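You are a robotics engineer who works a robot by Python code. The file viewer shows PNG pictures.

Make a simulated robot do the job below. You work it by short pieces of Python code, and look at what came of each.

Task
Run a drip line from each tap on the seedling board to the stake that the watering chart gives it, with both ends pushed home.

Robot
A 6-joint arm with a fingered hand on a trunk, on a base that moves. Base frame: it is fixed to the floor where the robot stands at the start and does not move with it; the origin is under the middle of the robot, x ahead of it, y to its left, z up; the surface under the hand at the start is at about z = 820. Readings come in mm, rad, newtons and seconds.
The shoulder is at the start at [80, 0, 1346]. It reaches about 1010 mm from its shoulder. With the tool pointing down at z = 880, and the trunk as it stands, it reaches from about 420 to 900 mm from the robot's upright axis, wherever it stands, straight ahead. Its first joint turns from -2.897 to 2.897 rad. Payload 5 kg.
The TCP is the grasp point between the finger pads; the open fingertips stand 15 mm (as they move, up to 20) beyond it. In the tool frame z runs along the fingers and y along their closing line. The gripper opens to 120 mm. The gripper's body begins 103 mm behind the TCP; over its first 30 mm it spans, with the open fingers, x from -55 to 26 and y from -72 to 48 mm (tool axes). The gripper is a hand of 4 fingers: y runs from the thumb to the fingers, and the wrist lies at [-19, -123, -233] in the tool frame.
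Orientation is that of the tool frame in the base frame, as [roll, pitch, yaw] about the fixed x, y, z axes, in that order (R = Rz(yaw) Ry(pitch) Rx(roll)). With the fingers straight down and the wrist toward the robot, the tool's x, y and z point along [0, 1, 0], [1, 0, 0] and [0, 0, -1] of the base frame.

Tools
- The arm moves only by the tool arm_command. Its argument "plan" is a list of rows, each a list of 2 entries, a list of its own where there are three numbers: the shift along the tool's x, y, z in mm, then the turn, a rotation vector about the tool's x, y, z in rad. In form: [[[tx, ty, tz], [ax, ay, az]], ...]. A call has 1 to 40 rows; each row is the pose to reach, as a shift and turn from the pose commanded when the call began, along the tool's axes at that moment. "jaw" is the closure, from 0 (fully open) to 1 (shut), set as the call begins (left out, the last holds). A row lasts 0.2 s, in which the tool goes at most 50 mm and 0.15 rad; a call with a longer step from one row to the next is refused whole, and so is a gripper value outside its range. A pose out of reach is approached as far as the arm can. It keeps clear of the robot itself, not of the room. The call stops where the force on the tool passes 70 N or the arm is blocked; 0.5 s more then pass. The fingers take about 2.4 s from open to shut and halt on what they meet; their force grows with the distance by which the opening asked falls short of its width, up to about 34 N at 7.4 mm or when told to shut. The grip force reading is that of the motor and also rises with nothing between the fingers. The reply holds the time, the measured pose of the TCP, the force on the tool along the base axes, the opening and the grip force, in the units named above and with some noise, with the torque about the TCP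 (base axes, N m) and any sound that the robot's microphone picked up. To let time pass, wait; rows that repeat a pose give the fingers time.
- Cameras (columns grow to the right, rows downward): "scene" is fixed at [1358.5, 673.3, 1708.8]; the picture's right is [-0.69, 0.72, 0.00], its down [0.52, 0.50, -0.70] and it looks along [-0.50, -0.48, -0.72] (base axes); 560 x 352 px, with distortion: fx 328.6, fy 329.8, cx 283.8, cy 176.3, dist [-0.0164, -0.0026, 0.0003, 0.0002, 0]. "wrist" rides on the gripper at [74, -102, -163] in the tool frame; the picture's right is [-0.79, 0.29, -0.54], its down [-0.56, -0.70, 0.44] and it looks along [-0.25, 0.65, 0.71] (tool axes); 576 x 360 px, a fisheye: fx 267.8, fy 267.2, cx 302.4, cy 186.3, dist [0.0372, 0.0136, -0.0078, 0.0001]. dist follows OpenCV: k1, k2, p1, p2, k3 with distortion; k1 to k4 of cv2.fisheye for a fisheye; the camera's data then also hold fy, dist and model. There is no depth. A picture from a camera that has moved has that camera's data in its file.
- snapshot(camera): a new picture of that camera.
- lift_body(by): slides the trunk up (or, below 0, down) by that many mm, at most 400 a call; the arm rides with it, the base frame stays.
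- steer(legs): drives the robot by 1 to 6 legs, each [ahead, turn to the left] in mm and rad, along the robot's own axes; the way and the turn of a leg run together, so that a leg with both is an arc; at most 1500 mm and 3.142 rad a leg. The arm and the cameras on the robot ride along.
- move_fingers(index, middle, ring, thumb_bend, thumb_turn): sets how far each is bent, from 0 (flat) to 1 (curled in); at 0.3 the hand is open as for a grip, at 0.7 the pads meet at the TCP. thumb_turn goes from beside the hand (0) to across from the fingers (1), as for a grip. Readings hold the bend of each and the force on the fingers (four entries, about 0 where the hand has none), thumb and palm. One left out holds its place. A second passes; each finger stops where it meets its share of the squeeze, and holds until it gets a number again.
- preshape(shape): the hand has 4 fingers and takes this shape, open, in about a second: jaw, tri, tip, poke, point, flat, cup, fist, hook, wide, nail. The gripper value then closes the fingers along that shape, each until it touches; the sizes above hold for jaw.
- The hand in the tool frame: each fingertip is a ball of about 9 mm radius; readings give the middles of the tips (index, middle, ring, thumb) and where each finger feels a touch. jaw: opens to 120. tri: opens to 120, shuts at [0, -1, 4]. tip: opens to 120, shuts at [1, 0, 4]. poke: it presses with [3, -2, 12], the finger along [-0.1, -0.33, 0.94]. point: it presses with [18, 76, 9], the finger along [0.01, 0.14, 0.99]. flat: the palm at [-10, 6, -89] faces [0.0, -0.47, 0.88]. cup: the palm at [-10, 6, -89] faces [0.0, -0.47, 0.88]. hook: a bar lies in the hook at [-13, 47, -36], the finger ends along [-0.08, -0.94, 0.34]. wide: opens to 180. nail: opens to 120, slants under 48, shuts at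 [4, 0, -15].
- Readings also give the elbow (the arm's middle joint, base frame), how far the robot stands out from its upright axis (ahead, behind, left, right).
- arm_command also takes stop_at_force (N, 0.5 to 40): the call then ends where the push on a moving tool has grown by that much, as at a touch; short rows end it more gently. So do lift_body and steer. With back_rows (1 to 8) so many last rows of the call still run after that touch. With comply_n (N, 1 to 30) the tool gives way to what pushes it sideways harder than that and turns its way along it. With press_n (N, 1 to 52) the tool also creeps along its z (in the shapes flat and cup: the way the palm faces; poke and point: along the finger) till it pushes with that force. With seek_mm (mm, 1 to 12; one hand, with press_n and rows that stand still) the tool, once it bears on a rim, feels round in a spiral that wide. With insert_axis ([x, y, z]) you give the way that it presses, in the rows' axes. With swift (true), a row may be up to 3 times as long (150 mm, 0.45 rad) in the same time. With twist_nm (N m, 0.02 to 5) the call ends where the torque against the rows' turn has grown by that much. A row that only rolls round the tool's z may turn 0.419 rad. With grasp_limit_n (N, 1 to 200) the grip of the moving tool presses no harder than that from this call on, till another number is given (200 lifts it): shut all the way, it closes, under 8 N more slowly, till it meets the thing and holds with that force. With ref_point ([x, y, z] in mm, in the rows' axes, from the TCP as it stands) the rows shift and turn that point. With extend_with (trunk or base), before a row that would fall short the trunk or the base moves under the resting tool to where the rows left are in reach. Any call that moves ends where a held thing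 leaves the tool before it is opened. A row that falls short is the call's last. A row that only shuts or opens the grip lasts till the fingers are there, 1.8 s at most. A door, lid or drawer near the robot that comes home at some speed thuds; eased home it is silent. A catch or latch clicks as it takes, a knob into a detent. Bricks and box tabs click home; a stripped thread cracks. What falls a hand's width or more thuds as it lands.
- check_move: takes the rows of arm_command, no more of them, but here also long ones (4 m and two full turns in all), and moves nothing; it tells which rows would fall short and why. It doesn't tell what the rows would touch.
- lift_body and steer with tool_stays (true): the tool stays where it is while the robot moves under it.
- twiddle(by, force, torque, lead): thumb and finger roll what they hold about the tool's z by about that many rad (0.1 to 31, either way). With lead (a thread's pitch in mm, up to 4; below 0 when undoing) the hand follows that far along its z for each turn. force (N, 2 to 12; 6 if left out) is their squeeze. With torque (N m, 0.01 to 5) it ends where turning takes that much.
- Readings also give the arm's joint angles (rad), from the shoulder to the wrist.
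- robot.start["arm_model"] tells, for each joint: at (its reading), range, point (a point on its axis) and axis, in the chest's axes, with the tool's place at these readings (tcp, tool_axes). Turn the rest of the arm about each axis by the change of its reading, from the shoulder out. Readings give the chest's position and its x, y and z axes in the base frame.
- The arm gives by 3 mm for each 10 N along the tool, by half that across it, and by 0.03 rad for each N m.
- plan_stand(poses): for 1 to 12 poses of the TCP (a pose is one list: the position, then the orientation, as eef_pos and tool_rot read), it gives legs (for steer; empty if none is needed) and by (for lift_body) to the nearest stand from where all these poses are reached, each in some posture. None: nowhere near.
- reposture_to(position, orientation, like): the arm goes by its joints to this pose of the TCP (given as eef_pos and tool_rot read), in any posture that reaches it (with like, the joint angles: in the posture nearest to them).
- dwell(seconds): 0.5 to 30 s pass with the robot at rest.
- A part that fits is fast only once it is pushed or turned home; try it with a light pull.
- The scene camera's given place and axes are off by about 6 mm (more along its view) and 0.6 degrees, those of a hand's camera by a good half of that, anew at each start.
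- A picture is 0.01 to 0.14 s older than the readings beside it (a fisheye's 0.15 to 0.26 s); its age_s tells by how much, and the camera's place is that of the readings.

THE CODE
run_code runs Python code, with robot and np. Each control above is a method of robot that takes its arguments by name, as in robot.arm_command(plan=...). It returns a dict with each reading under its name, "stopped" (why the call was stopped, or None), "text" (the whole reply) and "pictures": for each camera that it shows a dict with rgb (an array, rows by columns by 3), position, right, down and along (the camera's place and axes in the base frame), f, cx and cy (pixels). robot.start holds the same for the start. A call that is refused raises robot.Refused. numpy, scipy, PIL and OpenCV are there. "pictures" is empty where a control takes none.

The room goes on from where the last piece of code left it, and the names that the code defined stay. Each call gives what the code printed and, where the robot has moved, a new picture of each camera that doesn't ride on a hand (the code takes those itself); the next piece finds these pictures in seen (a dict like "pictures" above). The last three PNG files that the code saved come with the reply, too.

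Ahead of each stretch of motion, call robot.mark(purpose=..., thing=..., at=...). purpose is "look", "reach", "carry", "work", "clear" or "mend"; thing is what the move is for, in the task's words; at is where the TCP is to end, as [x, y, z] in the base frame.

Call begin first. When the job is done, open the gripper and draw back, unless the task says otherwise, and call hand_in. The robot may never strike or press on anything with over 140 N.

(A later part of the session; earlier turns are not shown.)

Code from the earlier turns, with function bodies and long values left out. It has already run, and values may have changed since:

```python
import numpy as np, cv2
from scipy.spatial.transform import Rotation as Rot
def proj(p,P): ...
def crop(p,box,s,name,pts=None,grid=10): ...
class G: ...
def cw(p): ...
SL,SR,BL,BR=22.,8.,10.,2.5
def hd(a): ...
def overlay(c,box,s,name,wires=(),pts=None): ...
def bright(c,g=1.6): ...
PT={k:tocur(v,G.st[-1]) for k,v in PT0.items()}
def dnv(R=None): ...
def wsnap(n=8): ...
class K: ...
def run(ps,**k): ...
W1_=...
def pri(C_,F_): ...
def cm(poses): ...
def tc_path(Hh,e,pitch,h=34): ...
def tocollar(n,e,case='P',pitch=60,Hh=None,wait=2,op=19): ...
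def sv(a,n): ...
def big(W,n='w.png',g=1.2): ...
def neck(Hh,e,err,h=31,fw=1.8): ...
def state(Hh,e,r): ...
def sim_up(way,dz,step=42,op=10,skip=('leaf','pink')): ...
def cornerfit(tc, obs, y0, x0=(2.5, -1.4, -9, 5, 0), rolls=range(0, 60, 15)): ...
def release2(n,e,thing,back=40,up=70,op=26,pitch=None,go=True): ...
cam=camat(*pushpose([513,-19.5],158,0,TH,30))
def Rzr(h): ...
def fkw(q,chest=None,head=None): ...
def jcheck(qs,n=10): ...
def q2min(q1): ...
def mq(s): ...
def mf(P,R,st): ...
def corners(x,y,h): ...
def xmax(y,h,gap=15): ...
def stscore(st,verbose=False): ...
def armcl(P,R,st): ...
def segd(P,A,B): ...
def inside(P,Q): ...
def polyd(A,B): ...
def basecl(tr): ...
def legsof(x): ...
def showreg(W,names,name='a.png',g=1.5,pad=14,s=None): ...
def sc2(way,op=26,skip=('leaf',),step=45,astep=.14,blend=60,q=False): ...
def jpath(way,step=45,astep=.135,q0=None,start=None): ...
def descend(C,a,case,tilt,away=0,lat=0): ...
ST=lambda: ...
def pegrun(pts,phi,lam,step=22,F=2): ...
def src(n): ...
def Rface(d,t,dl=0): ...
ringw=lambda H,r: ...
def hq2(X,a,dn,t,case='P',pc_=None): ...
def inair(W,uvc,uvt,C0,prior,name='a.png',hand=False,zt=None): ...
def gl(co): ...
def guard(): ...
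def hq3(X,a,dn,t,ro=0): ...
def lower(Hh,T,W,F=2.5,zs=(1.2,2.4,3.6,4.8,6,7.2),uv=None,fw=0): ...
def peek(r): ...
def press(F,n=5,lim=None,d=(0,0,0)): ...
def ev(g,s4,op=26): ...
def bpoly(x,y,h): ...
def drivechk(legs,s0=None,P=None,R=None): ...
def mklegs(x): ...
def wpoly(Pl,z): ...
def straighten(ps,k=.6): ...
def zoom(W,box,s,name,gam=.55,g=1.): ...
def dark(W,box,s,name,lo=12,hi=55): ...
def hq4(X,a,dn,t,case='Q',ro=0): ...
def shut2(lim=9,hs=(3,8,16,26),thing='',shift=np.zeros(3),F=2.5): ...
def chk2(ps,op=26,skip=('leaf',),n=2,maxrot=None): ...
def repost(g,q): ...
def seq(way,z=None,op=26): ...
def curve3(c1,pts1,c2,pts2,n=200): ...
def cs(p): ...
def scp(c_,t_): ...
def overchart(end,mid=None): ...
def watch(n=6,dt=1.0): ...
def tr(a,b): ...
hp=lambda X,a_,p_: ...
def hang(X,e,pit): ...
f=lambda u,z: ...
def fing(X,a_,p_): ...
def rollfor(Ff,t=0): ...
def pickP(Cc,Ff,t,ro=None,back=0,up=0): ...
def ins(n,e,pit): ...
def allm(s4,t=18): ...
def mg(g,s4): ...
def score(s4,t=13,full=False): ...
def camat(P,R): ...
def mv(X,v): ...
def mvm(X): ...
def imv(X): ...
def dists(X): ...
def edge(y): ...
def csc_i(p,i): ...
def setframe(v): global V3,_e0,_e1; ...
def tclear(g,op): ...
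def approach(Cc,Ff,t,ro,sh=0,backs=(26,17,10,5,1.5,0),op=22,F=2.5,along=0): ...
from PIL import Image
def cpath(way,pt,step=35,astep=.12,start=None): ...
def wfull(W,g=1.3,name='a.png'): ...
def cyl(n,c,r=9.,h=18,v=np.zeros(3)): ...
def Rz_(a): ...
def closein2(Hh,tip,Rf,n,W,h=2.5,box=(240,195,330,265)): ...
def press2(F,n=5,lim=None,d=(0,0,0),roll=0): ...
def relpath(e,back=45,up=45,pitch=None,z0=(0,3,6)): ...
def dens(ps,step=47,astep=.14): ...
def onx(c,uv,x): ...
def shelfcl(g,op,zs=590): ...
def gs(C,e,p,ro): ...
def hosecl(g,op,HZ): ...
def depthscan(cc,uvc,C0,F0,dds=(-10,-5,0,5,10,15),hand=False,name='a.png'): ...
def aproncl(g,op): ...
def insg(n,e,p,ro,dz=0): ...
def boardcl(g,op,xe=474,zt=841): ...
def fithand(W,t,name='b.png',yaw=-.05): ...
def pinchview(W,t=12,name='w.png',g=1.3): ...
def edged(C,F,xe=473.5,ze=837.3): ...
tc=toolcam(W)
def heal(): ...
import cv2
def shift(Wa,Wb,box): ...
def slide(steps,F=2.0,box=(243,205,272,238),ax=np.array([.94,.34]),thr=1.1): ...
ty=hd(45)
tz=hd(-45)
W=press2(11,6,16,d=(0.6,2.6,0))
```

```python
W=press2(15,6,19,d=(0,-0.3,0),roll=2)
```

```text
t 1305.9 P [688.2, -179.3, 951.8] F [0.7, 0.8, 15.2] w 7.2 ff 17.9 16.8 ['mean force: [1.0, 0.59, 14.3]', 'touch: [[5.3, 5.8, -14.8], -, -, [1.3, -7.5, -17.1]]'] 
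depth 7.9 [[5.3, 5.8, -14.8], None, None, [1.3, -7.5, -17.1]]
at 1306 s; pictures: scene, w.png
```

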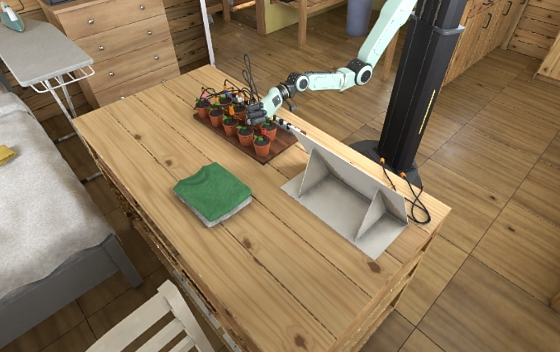

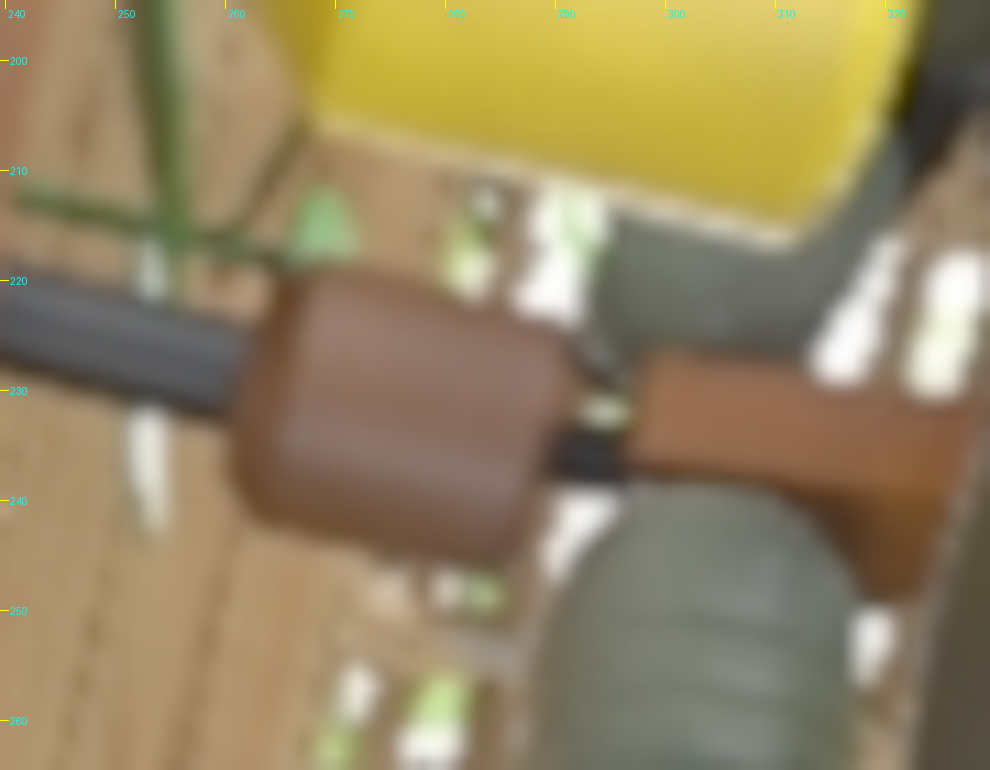

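```python
r=G.r;R=G.R;P=G.P
for nm,a in (('touch',r['touch']),('tips',r['fingertips'])):
    print(nm,[None if x is None else (P+R@np.array(x)).round(1).tolist() for x in a], a)
print(PT['brown'],R.round(3),r['torque'])
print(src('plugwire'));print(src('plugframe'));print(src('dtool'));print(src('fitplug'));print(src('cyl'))
print([k for k in vars(K)])
```

```text
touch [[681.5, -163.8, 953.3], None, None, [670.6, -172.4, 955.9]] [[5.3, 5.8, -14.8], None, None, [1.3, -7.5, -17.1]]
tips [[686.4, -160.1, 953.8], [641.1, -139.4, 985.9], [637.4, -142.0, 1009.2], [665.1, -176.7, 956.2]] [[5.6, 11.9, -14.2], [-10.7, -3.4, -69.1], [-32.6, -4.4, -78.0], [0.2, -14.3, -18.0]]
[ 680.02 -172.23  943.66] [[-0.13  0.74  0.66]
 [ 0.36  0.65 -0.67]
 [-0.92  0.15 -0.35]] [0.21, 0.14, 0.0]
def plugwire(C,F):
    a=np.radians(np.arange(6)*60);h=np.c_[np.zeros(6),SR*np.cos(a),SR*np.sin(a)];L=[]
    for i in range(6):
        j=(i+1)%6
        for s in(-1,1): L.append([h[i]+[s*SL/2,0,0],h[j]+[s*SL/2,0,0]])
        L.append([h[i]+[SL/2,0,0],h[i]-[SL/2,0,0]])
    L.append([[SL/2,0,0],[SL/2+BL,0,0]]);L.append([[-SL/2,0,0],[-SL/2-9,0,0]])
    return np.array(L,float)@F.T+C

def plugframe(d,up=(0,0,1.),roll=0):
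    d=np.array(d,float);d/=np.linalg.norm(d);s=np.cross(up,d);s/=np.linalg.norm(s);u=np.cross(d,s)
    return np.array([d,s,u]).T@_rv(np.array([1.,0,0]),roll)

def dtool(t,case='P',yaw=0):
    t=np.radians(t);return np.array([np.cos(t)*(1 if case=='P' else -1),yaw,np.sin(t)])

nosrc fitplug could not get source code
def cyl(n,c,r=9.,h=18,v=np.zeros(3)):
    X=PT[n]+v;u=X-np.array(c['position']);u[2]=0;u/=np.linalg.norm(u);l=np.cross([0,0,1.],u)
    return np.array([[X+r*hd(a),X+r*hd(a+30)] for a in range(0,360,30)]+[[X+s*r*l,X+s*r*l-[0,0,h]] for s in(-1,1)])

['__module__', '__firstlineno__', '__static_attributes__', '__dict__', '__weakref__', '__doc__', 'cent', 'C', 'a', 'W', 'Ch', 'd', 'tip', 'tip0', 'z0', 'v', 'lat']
at 1306 s; pictures: none, as the robot has not moved
```

```python
W=wsnap(14);K.W=W;c=cw(W);print(SR,SL,BL,W['P'])
L=[cyl(n,c,9,18,np.array([1.1,-1.1,.8])) for n in ('brown','yellow','orange','purple','red')]
ti=[W['P']+W['R']@np.array(x) for x in (G.r['fingertips'][0],G.r['fingertips'][3])]
mid=(ti[0]+ti[1])/2
L.append(np.array([[ti[0],ti[1]],[mid,mid+[0,0,10]]]))
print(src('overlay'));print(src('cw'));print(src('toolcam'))
overlay(bright(c,1.5),(225,130,345,330),5,'w.png',L)
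for n in ('brown','yellow','orange','purple'): print(n,proj(c,PT[n]+[1.1,-1.1,.8]).round(1))
print(c['position'],proj(c,mid))
```

```text
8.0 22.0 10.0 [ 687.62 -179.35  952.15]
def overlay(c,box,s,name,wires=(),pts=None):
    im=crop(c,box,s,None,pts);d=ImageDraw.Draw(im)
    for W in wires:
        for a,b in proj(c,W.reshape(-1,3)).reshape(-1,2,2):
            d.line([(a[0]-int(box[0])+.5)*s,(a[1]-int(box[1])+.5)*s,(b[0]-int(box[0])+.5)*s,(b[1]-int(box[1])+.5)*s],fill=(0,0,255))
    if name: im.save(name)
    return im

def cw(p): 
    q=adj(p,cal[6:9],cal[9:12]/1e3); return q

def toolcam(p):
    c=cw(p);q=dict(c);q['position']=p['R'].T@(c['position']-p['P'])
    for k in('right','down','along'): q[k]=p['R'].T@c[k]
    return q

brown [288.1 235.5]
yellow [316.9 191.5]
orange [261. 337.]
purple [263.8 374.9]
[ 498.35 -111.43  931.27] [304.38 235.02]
at 1306 s; pictures: w.png
```

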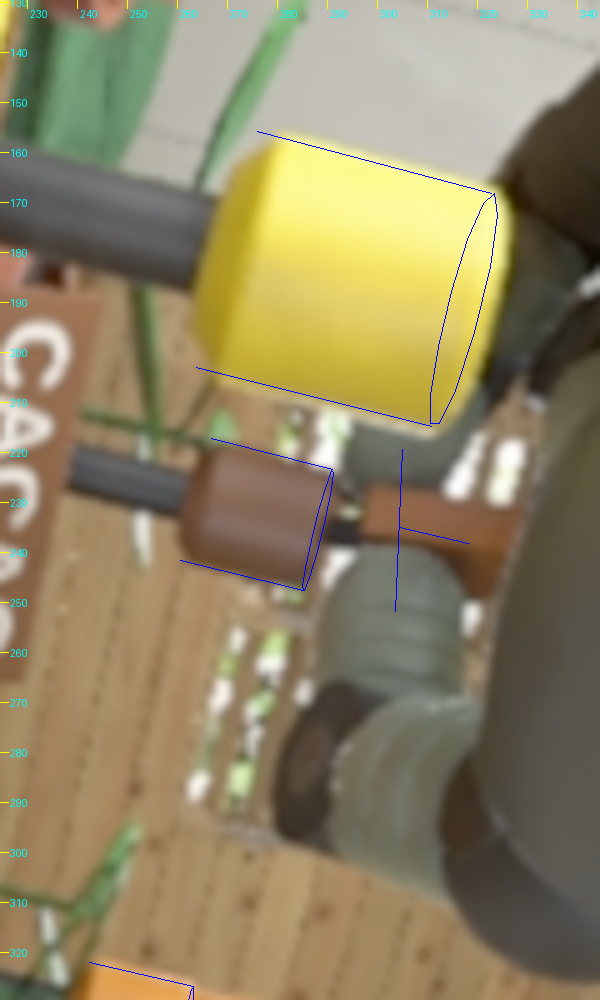

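```python
W=press2(5,6,13,d=hd(-30)*2.5)
```

```text
t 1307.3 P [689.4, -179.1, 953.2] F [-2.9, 1.8, 5.4] w 8.3 ff 13.9 14.7 ['mean force: [-2.76, 1.78, 5.49]', 'touch: [[5.0, 5.0, -15.2], -, -, [1.5, -8.2, -16.6]]'] 
depth 6.9 [[5.0, 5.0, -15.2], None, None, [1.5, -8.2, -16.6]]
at 1307 s; pictures: scene, w.png
```

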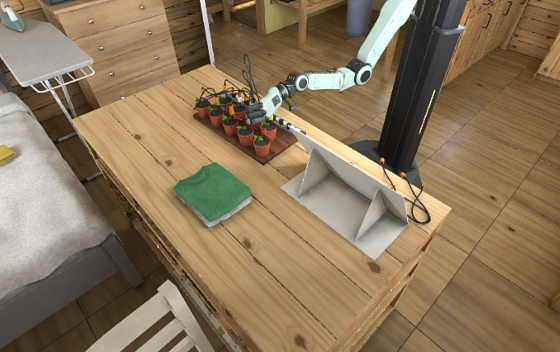

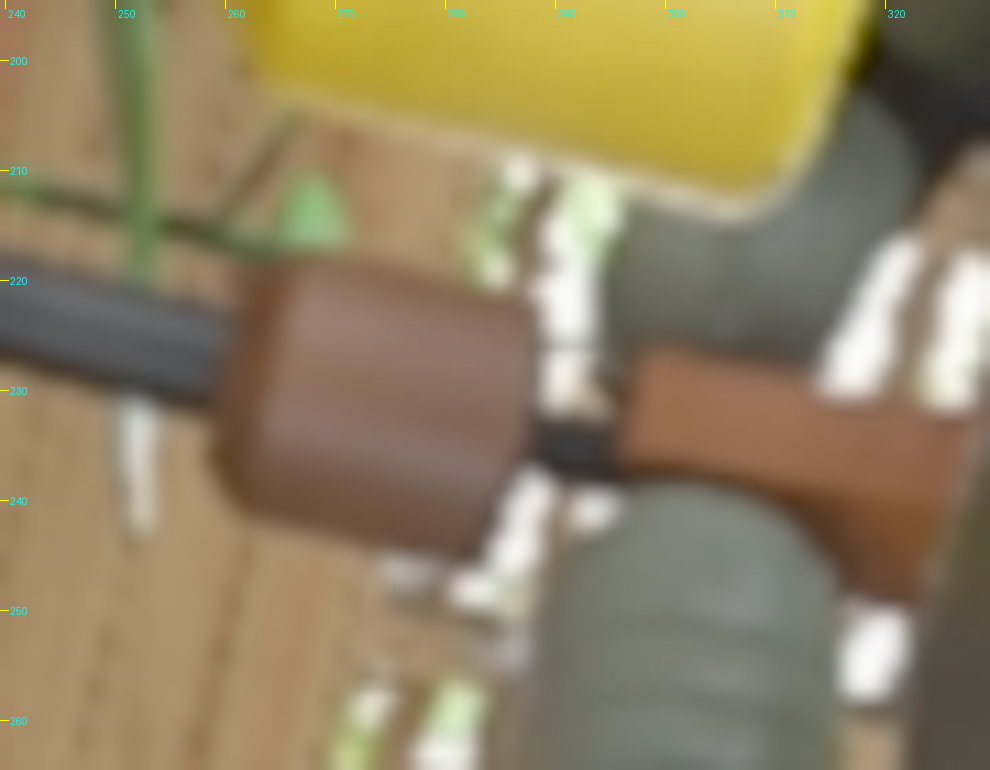

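```python
def press3(F,n=6,lim=None,d=(0,0,0),rv=(0,0,0),C=None):
    # rv: world rotation vector (deg) about the plug centre
    P=G.cP.copy();R=G.cR.copy();k=dict(jaw=1.0,grasp_limit_n=lim) if lim else {};C=K.Ch if C is None else C;c0=P+R@C;ps=[]
    for i in range(n):
        u=min(1,(i+1)/max(1,n-2));Ri=Rot.from_rotvec(np.radians(np.array(rv,float))*u).as_matrix()@R;ps.append((c0+np.array(d)*u-Ri@C,Ri))
    r=run(ps,press_n=F,insert_axis=dnv(),**k);return peek(r)
print(ty,tz)
ax=np.cross([0,0,1.],tz)   # top toward +tz
print(ax,Rot.from_rotvec(ax*.1).apply([0,0,1.]))
W=press3(10,7,17,rv=ax*7)
```

```text
[0.71 0.71 0.  ] [ 0.71 -0.71  0.  ]
[ 0.71  0.71 -0.  ] [ 0.07 -0.07  1.  ]
t 1308.9 P [689.5, -180.3, 950.4] F [0.0, 1.2, 9.4] w 7.6 ff 17.9 16.4 ['mean force: [-0.76, 1.08, 9.03]', 'touch: [[5.5, 4.6, -15.7], -, -, [1.5, -7.7, -16.5]]'] 
depth 9.5 [[5.5, 4.6, -15.7], None, None, [1.5, -7.7, -16.5]]
at 1309 s; pictures: scene, w.png
```

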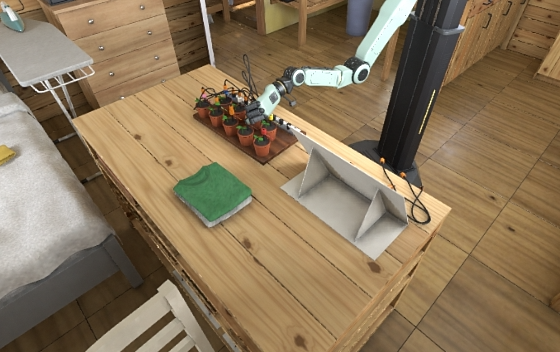

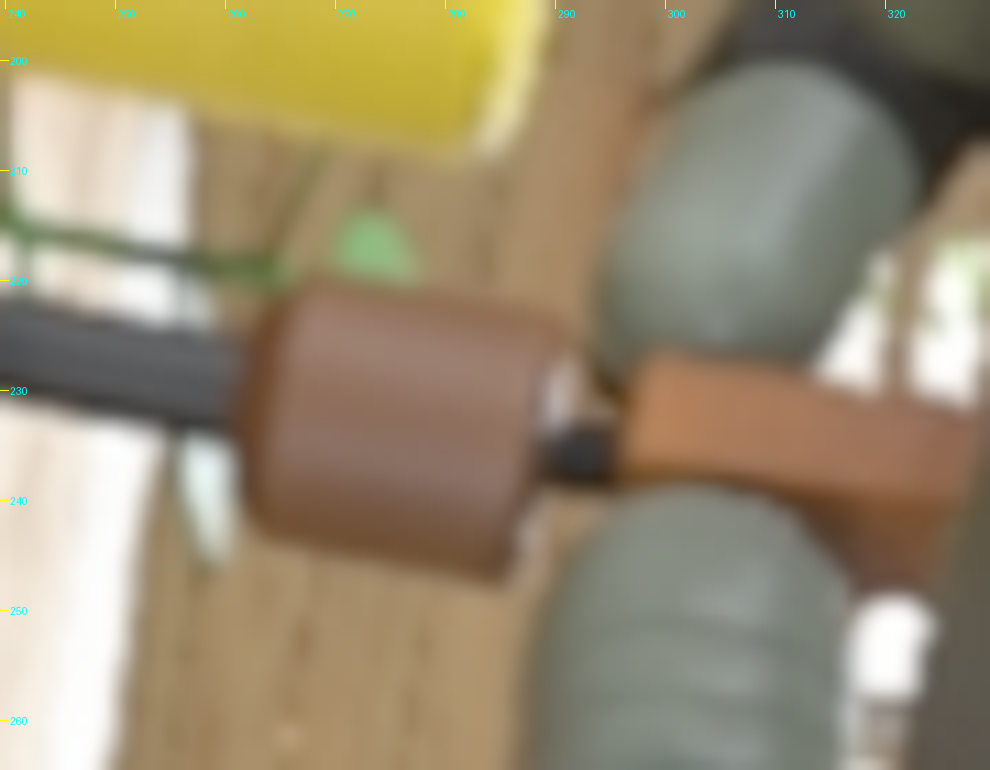

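```python
W=press3(16,7,20,rv=ax*2)
```

```text
t 1310.7 P [692.7, -180.8, 955.6] F [9.8, -1.7, 16.0] w 5.8 ff 37.0 16.7 ['mean force: [9.85, -0.06, 16.94]', 'touch: [[14.8, 3.1, -11.8], -, -, [4.0, -7.3, -17.3]]'] 
depth 4.6 [[14.8, 3.1, -11.8], None, None, [4.0, -7.3, -17.3]]
at 1311 s; pictures: scene, w.png
```

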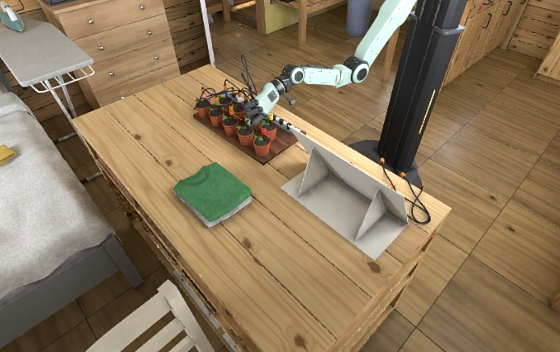

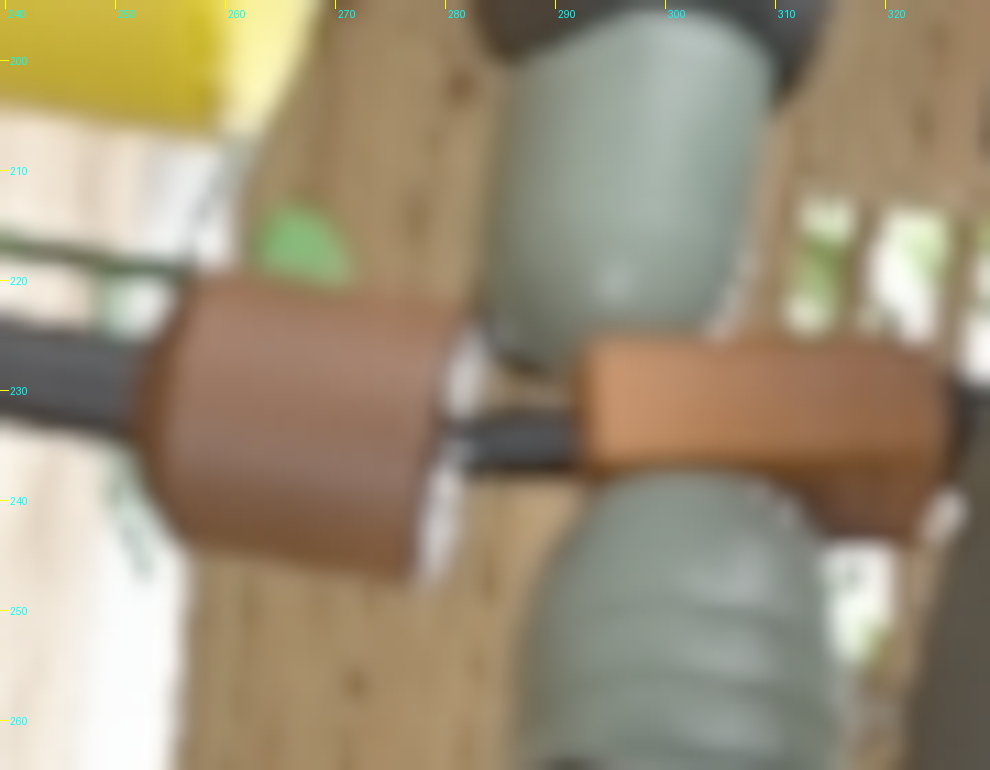

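```python
robot.mark(purpose='mend',thing='plug into the brown stake',at=[690,-180,951])
print(G.r['fingertips'],G.r['bend'])
W=press3(4,6,9);print(G.r['fingertips'])
```

```text
[[12.7, 9.8, -14.7], [-10.7, -3.4, -69.1], [-32.6, -4.4, -78.0], [1.5, -14.2, -17.3]] [0.75, 1.0, 1.0, 0.48, 1.0]
t 1312.0 P [688.7, -181.2, 950.6] F [-1.4, 1.7, 3.8] w 6.3 ff 11.0 11.0 ['mean force: [-0.12, 0.8, 3.98]', 'touch: [[5.0, 5.4, -14.2], -, -, [1.1, -7.4, -17.0]]'] 
depth 8.7 [[5.0, 5.4, -14.2], None, None, [1.1, -7.4, -17.0]]
[[5.8, 12.1, -13.9], [-10.7, -3.4, -69.1], [-32.6, -4.4, -78.0], [0.3, -15.1, -16.3]]
at 1312 s; pictures: scene, w.png
```

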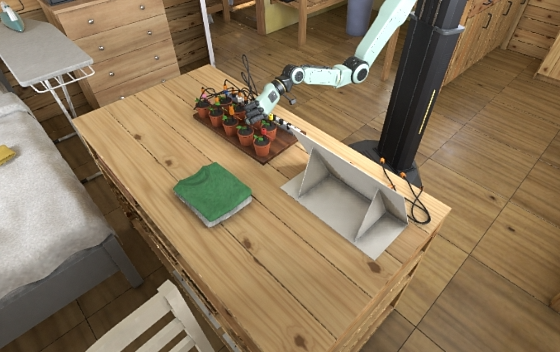

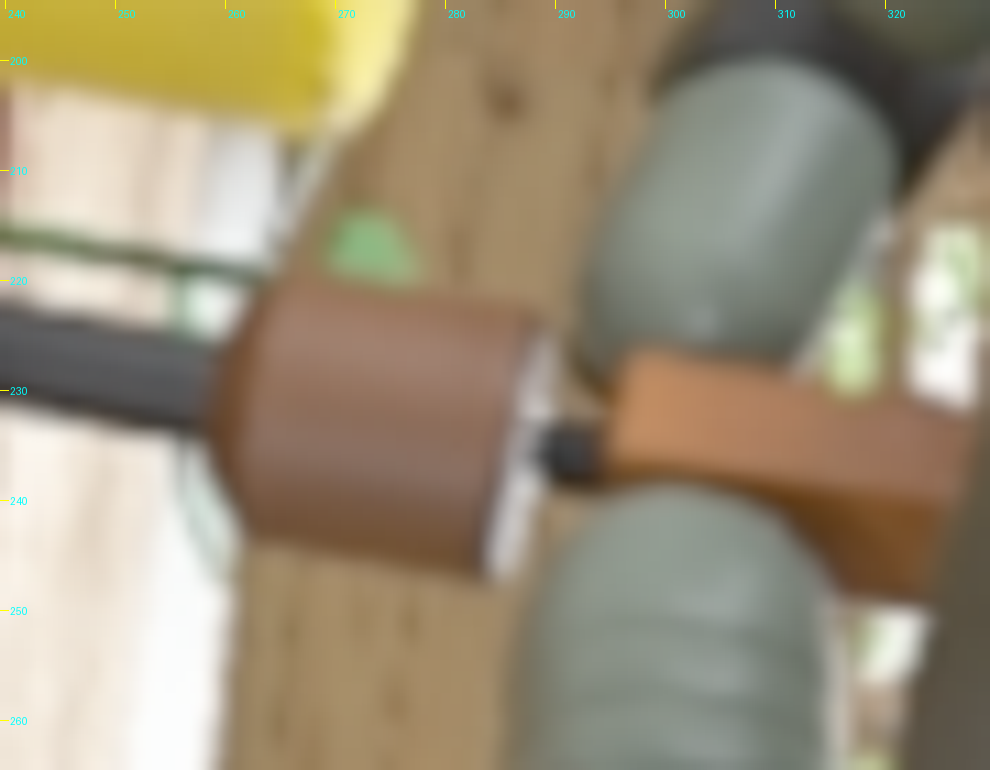

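```python
out=[]
def scan(nm,o,dep=0):
    if isinstance(o,dict):
        if 'rgb' in o and 'P' in o and 'r' in o:
            out.append((o['r']['time_s'],nm,o));return
        if dep<2:
            for k,v in list(o.items())[:60]: scan(f'{nm}[{k!r}]',v,dep+1)
    elif isinstance(o,(list,tuple)) and dep<2:
        for i,v in enumerate(o[:60]): scan(f'{nm}[{i}]',v,dep+1)
for nm,o in list(globals().items()):
    if nm in('out',) or nm.startswith('_'): continue
    scan(nm,o)
out.sort(key=lambda x:x[0]);print(len(out))
for t,nm,o in out:
    X=o['P']+o['R']@np.array([3.5,-1.5,-15])
    n=min(PT,key=lambda k:np.linalg.norm(PT[k]+[0,0,10]-X));d=X-PT[n]
    if np.linalg.norm(d)<40: print(t,nm,n,d.round(1),o['r']['ft_force'],o['r']['grip_width'])
```

```text
40
165.7 W64 orange [ 3.  -2.9 32.5] [0.2, -0.1, -0.1] 5.7
168.0 W65 orange [ 2.5 -4.8 25.5] [-0.2, -0.6, 1.1] 5.7
170.0 W66 orange [-0.9  3.  38.6] [1.0, -0.4, -0.4] 20.5
173.0 W67 orange [ 0.6 -0.3 30.1] [-1.2, -1.2, 27.6] 6.5
204.1 W1_ blue [-3.9 -5.3 10.1] [0.0, -0.4, -0.9] 19.9
338.7 PIC['m2c'] t8 [-3.2 -7.1 35.9] [0.7, -1.0, -1.3] 5.7
661.7 cam pink [-4.7 -3.3  8.9] [-0.6, 1.1, 19.3] 4.0
682.2 WA A2 [-5.4  0.  33.5] [0.4, -0.4, -0.4] 27.1
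1212.9 c_0 brown [12.8 -9.2 22. ] [0.2, 0.0, -0.6] 4.2
1268.3 tc brown [ 2.2  0.4 20.1] [-1.0, 0.1, 0.5] 8.1
1305.9 c brown [-3.8  3.1 10.3] [0.7, 0.8, 15.2] 7.2
1312.0 W brown [-2.1  1.2 12.4] [-1.4, 1.7, 3.8] 6.3
at 1312 s; pictures: none, as the robot has not moved
```

```python
ims=[cv2.resize(np.clip(bright(w,1.5)['rgb'],0,255).astype('uint8')[200:265,245:335],None,fx=7,fy=7,interpolation=cv2.INTER_CUBIC) for w in (W1_,cam,tc,W)]
Image.fromarray(np.vstack([np.hstack(ims[:2]),np.hstack(ims[2:])])).save('w.png')
c=cw(W);print(c['position'],W['P'],[ (W['P']+W['R']@np.array(G.r['fingertips'][i])).round(1) for i in (0,3)],proj(c,PT['brown']+[1.1,-1.1,.8]))
```

```text
[ 498.93 -112.82  961.03] [ 689.07 -180.87  951.78] [array([ 688.4, -161.9,  955.4]), array([ 667.7, -180.4,  957.7])] [286.51 234.47]
at 1312 s; pictures: w.png
```

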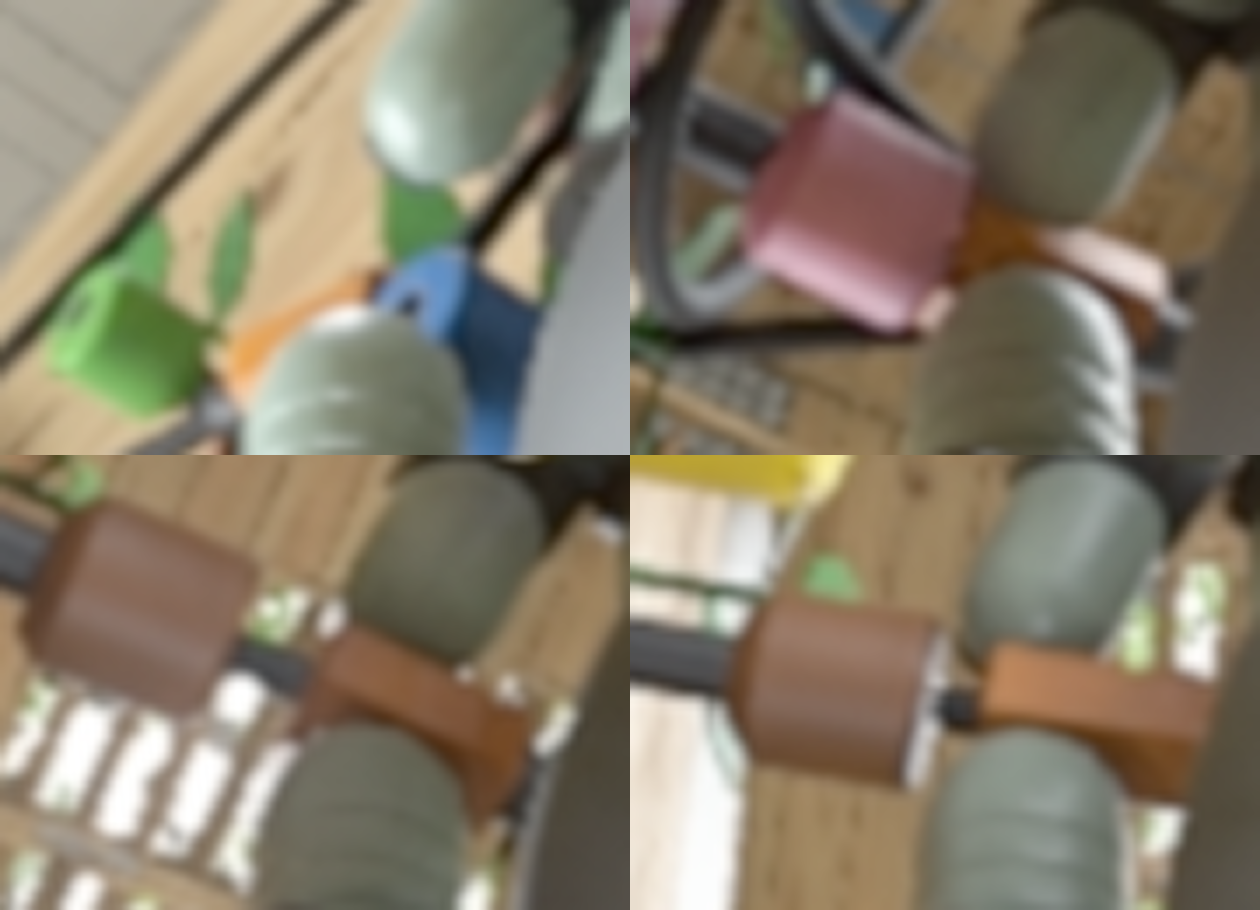

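```python
robot.mark(purpose='work',thing='plug into the brown stake',at=[689,-181,947])
W=press2(13,7,15,roll=3);print(G.r['fingertips'],[ (W['P']+W['R']@np.array(G.r['fingertips'][i])).round(1) for i in (0,3)])
```

```text
t 1314.0 P [689.1, -181.0, 948.4] F [-0.6, -0.3, 12.6] w 6.9 ff 18.1 16.8 ['mean force: [-0.9, 0.31, 11.01]', 'touch: [[4.9, 5.1, -13.1], -, -, [1.0, -8.4, -17.4]]'] 
depth 11.5 [[4.9, 5.1, -13.1], None, None, [1.0, -8.4, -17.4]]
[[5.1, 11.3, -13.9], [-10.7, -3.4, -69.1], [-32.6, -4.4, -78.0], [-0.3, -14.6, -18.2]] [array([ 690.1, -163.7,  953. ]), array([ 668.7, -179.6,  955. ])]
at 1314 s; pictures: scene, w.png
```

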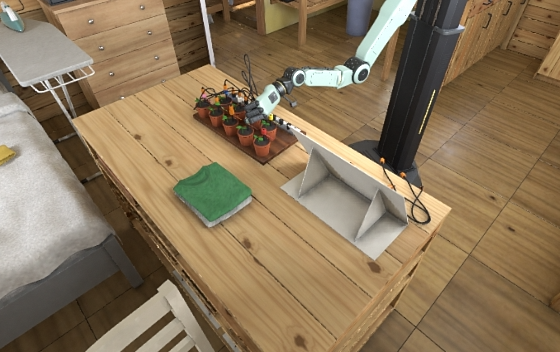

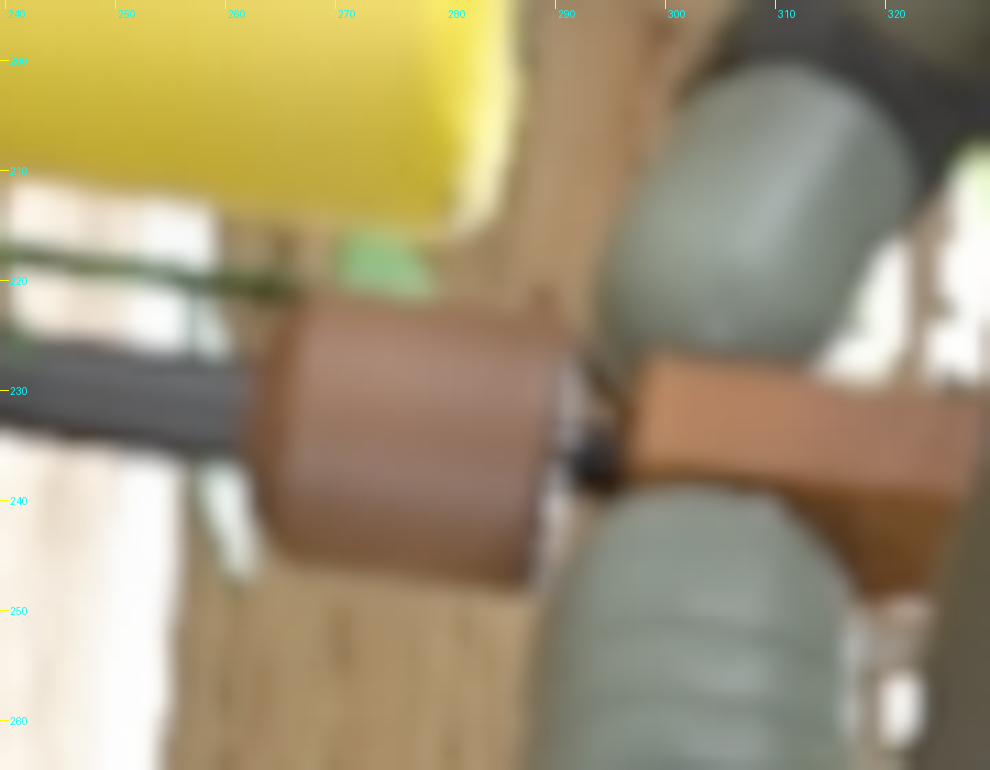

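```python
W=press2(15,7,None,roll=2);print(G.r['fingertips'],[ (W['P']+W['R']@np.array(G.r['fingertips'][i])).round(1) for i in (0,3)])
```

```text
t 1315.6 P [689.8, -180.1, 947.5] F [-0.8, 1.1, 14.2] w 7.0 ff 17.0 19.0 ['mean force: [-1.08, 1.23, 14.58]', 'touch: [[5.3, 6.1, -14.5], -, -, [0.1, -8.3, -15.5]]'] 
depth 11.7 [[5.3, 6.1, -14.5], None, None, [0.1, -8.3, -15.5]]
[[5.1, 11.3, -13.9], [-10.7, -3.4, -69.1], [-32.6, -4.4, -78.0], [-0.8, -14.2, -18.1]] [array([ 690.2, -162.6,  953.8]), array([ 669. , -178.4,  955.5])]
at 1316 s; pictures: scene, w.png
```

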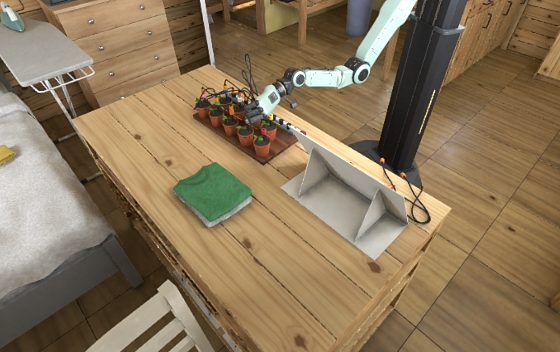

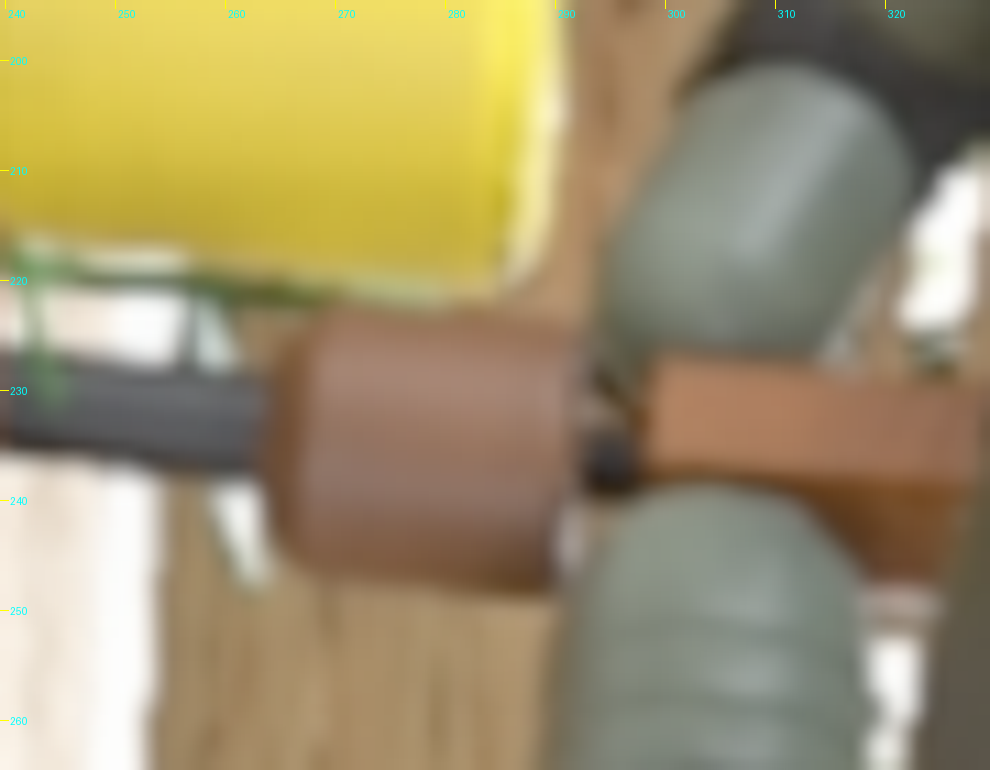

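```python
W=press2(19.5,5,None,d=(-0.3,0.3,0));print(G.r['fingertips'],[ (W['P']+W['R']@np.array(G.r['fingertips'][i])).round(1) for i in (0,3)])
```

```text
t 1316.8 P [688.7, -179.4, 945.3] F [-0.2, 0.0, 18.4] w 7.0 ff 17.0 20.4 ['mean force: [0.52, 0.22, 17.9]', 'touch: [[3.7, 5.5, -13.5], -, -, [1.2, -8.0, -15.0]]'] 
depth 14.0 [[3.7, 5.5, -13.5], None, None, [1.2, -8.0, -15.0]]
[[5.1, 12.0, -14.4], [-10.7, -3.4, -69.1], [-32.6, -4.4, -78.0], [-1.1, -14.1, -17.7]] [array([ 687.9, -162.1,  951.8]), array([ 666.8, -179. ,  953.2])]
at 1317 s; pictures: scene, w.png
```

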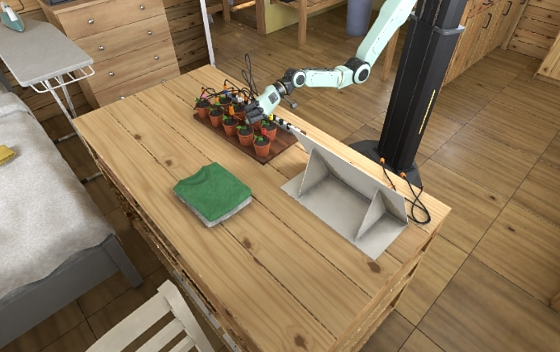

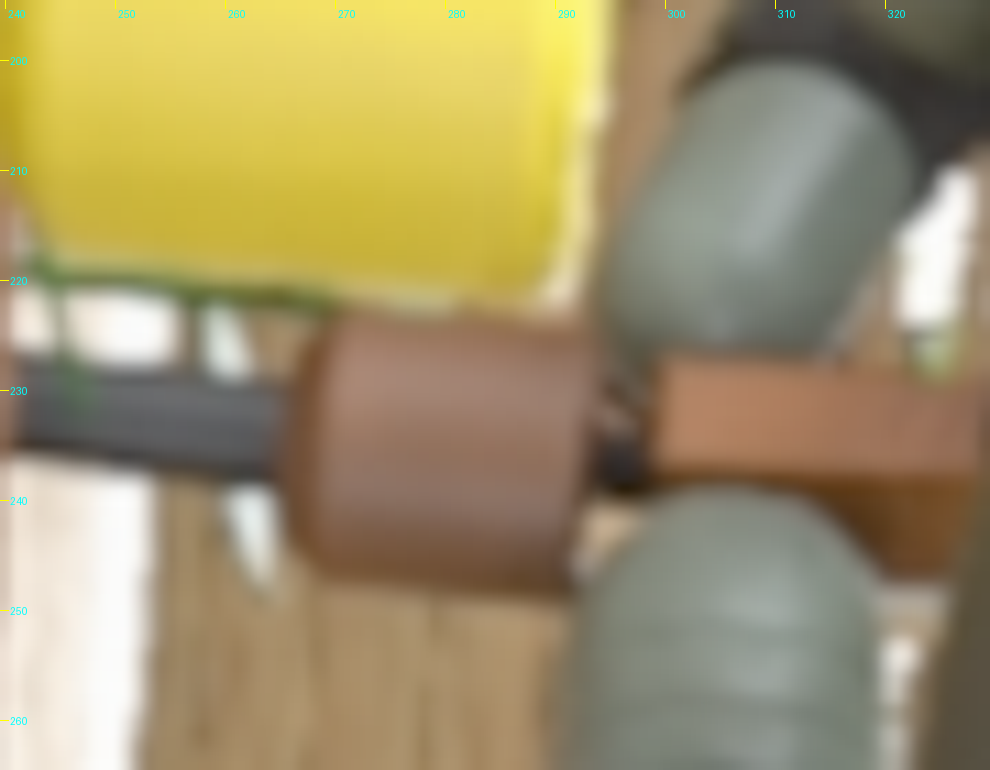

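```python
P=G.cP.copy();R=G.cR.copy()
r=run([(P+[0,0,z],R) for z in (2,4,5.5,6.6,6.6,6.6,6.6)],jaw=1.0,grasp_limit_n=10);W=peek(r)
print(G.r['fingertips'],[ (W['P']+W['R']@np.array(G.r['fingertips'][i])).round(1) for i in (0,3)])
```

```text
t 1318.3 P [688.5, -178.8, 946.2] F [-0.5, 0.3, 10.5] w 6.7 ff 11.5 16.4 ['mean force: [0.58, 0.09, 10.34]', 'touch: [[5.0, 5.9, -14.1], -, -, [0.9, -8.0, -15.1]]'] 
depth 13.3 [[5.0, 5.9, -14.1], None, None, [0.9, -8.0, -15.1]]
[[6.2, 11.8, -13.4], [-10.7, -3.4, -69.1], [-32.6, -4.4, -78.0], [-0.8, -14.0, -18.6]] [array([ 689.3, -162.2,  950.9]), array([ 667.5, -178.2,  954. ])]
at 1318 s; pictures: scene, w.png
```

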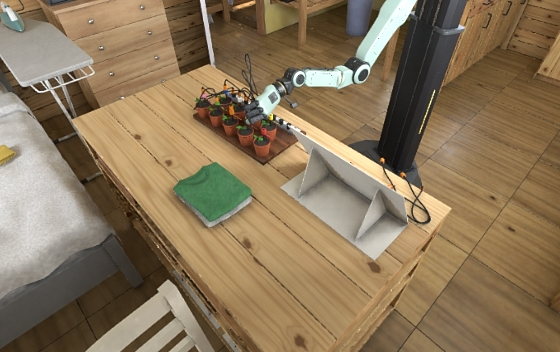

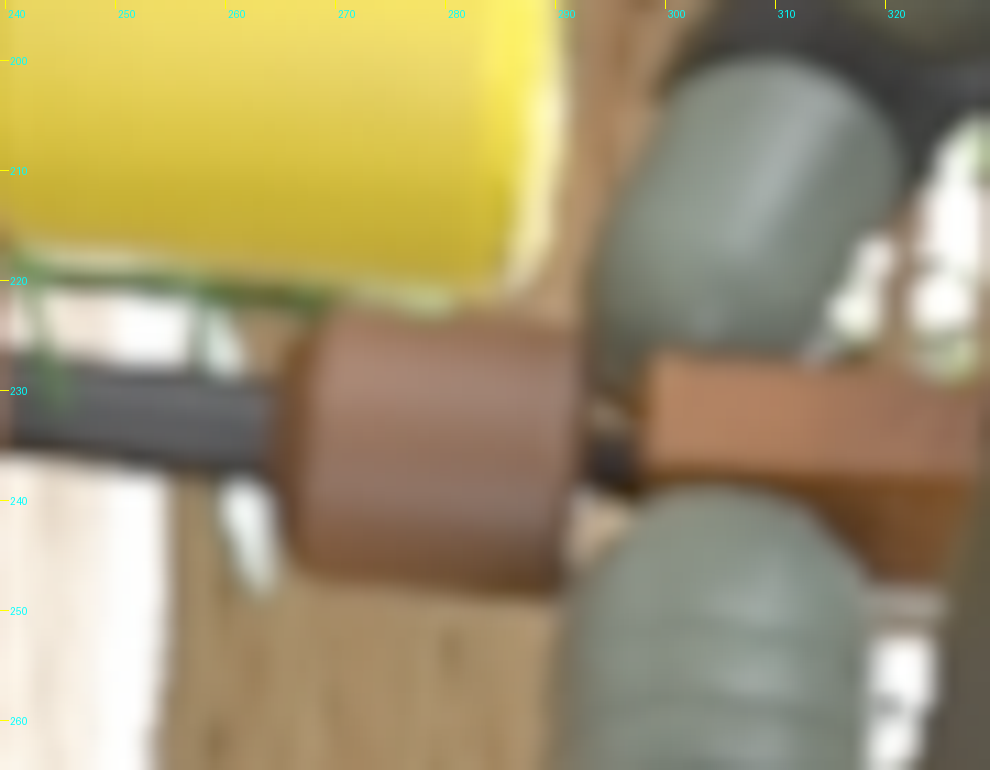

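```python
W=press2(1,8,None)
print(G.r['fingertips'],[ (W['P']+W['R']@np.array(G.r['fingertips'][i])).round(1) for i in (0,3)])
```

```text
t 1320.2 P [690.3, -180.7, 949.2] F [0.4, -0.7, 1.8] w 6.8 ff 7.2 12.2 ['mean force: [0.37, 0.16, 3.47]', 'touch: [[3.8, 5.3, -15.6], -, -, [3.1, -8.9, -13.4]]'] 
depth 10.6 [[3.8, 5.3, -15.6], None, None, [3.1, -8.9, -13.4]]
[[5.2, 11.6, -13.9], [-11.3, -3.1, -67.9], [-33.1, -5.8, -77.6], [0.0, -15.6, -17.1]] [array([ 688.8, -162.7,  954.4]), array([ 666.8, -179.8,  954.9])]
at 1320 s; pictures: scene, w.png
```

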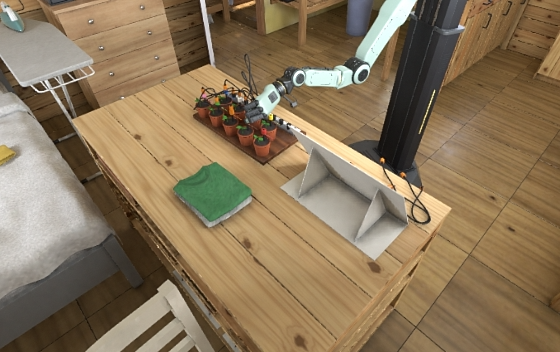

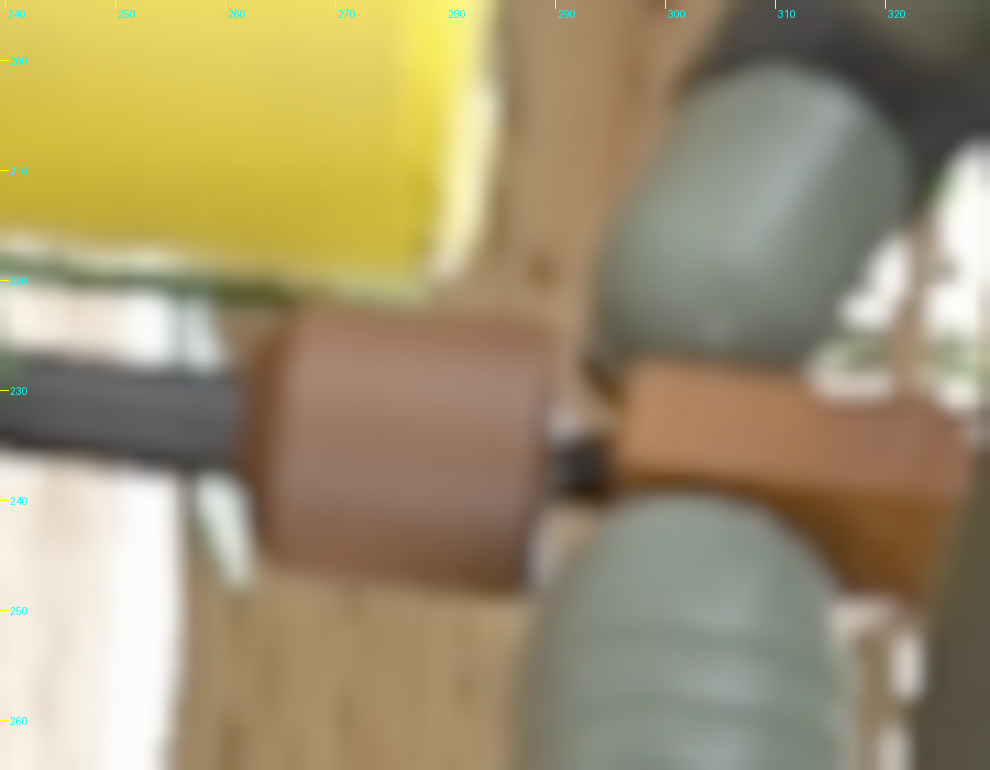

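```python
P=G.cP.copy();R=G.cR.copy()
r=run([(P+[0,0,z],R) for z in (1,2,2.8,2.8,2.8,2.8,2.8)]);W=peek(r)
print(G.r['fingertips'],[ (W['P']+W['R']@np.array(G.r['fingertips'][i])).round(1) for i in (0,3)])
```

```text
t 1321.9 P [691.3, -179.9, 950.5] F [-1.0, -1.1, -1.1] w 6.9 ff 6.2 9.2 ['mean force: [0.07, -0.18, -1.4]', 'touch: [[4.3, 4.9, -14.3], -, -, [3.7, -8.7, -13.7]]'] 
depth 9.6 [[4.3, 4.9, -14.3], None, None, [3.7, -8.7, -13.7]]
[[5.2, 11.6, -13.9], [-10.9, -2.9, -67.5], [-32.7, -6.1, -76.3], [2.0, -15.8, -16.6]] [array([ 688.6, -163. ,  955.1]), array([ 666.4, -179.5,  953.6])]
at 1322 s; pictures: scene, w.png
```

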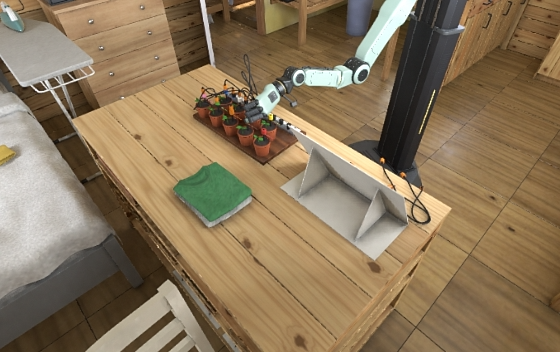

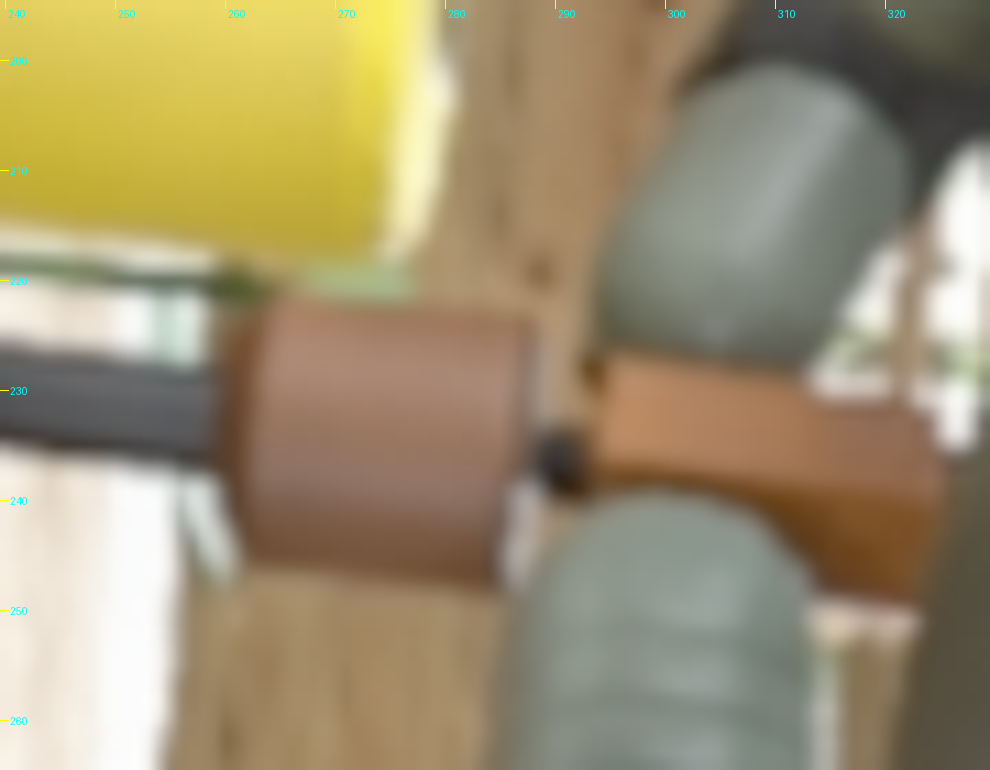

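```python
P=G.cP.copy();R=G.cR.copy()
robot.mark(purpose='work',thing='plug into the brown stake (slide the pinch higher)',at=[692,-181,958])
r=run([(P+[0,0,z]+tz*s,R) for z,s in ((-1,0),(-1,0),(-1,0),(0.5,.3),(2,.6),(3,.9),(3,.9),(3,.9))],jaw=1.0,grasp_limit_n=1);W=peek(r)
print(G.r['fingertips'],[ (W['P']+W['R']@np.array(G.r['fingertips'][i])).round(1) for i in (0,3)])
```

```text
t 1324.0 P [690.6, -181.3, 952.6] F [-2.0, 0.5, -2.5] w 6.1 ff 3.6 4.8 ['mean force: [-1.42, 0.58, -2.34]', 'touch: [[3.7, 5.1, -14.3], -, -, [3.2, -8.4, -15.0]]'] 
depth 6.6 [[3.7, 5.1, -14.3], None, None, [3.2, -8.4, -15.0]]
[[5.2, 11.7, -12.9], [-11.5, -4.5, -59.0], [-33.1, -8.3, -67.8], [3.3, -16.2, -15.6]] [array([ 689.9, -164.4,  958.5]), array([ 667. , -180.6,  955.9])]
at 1324 s; pictures: scene, w.png
```

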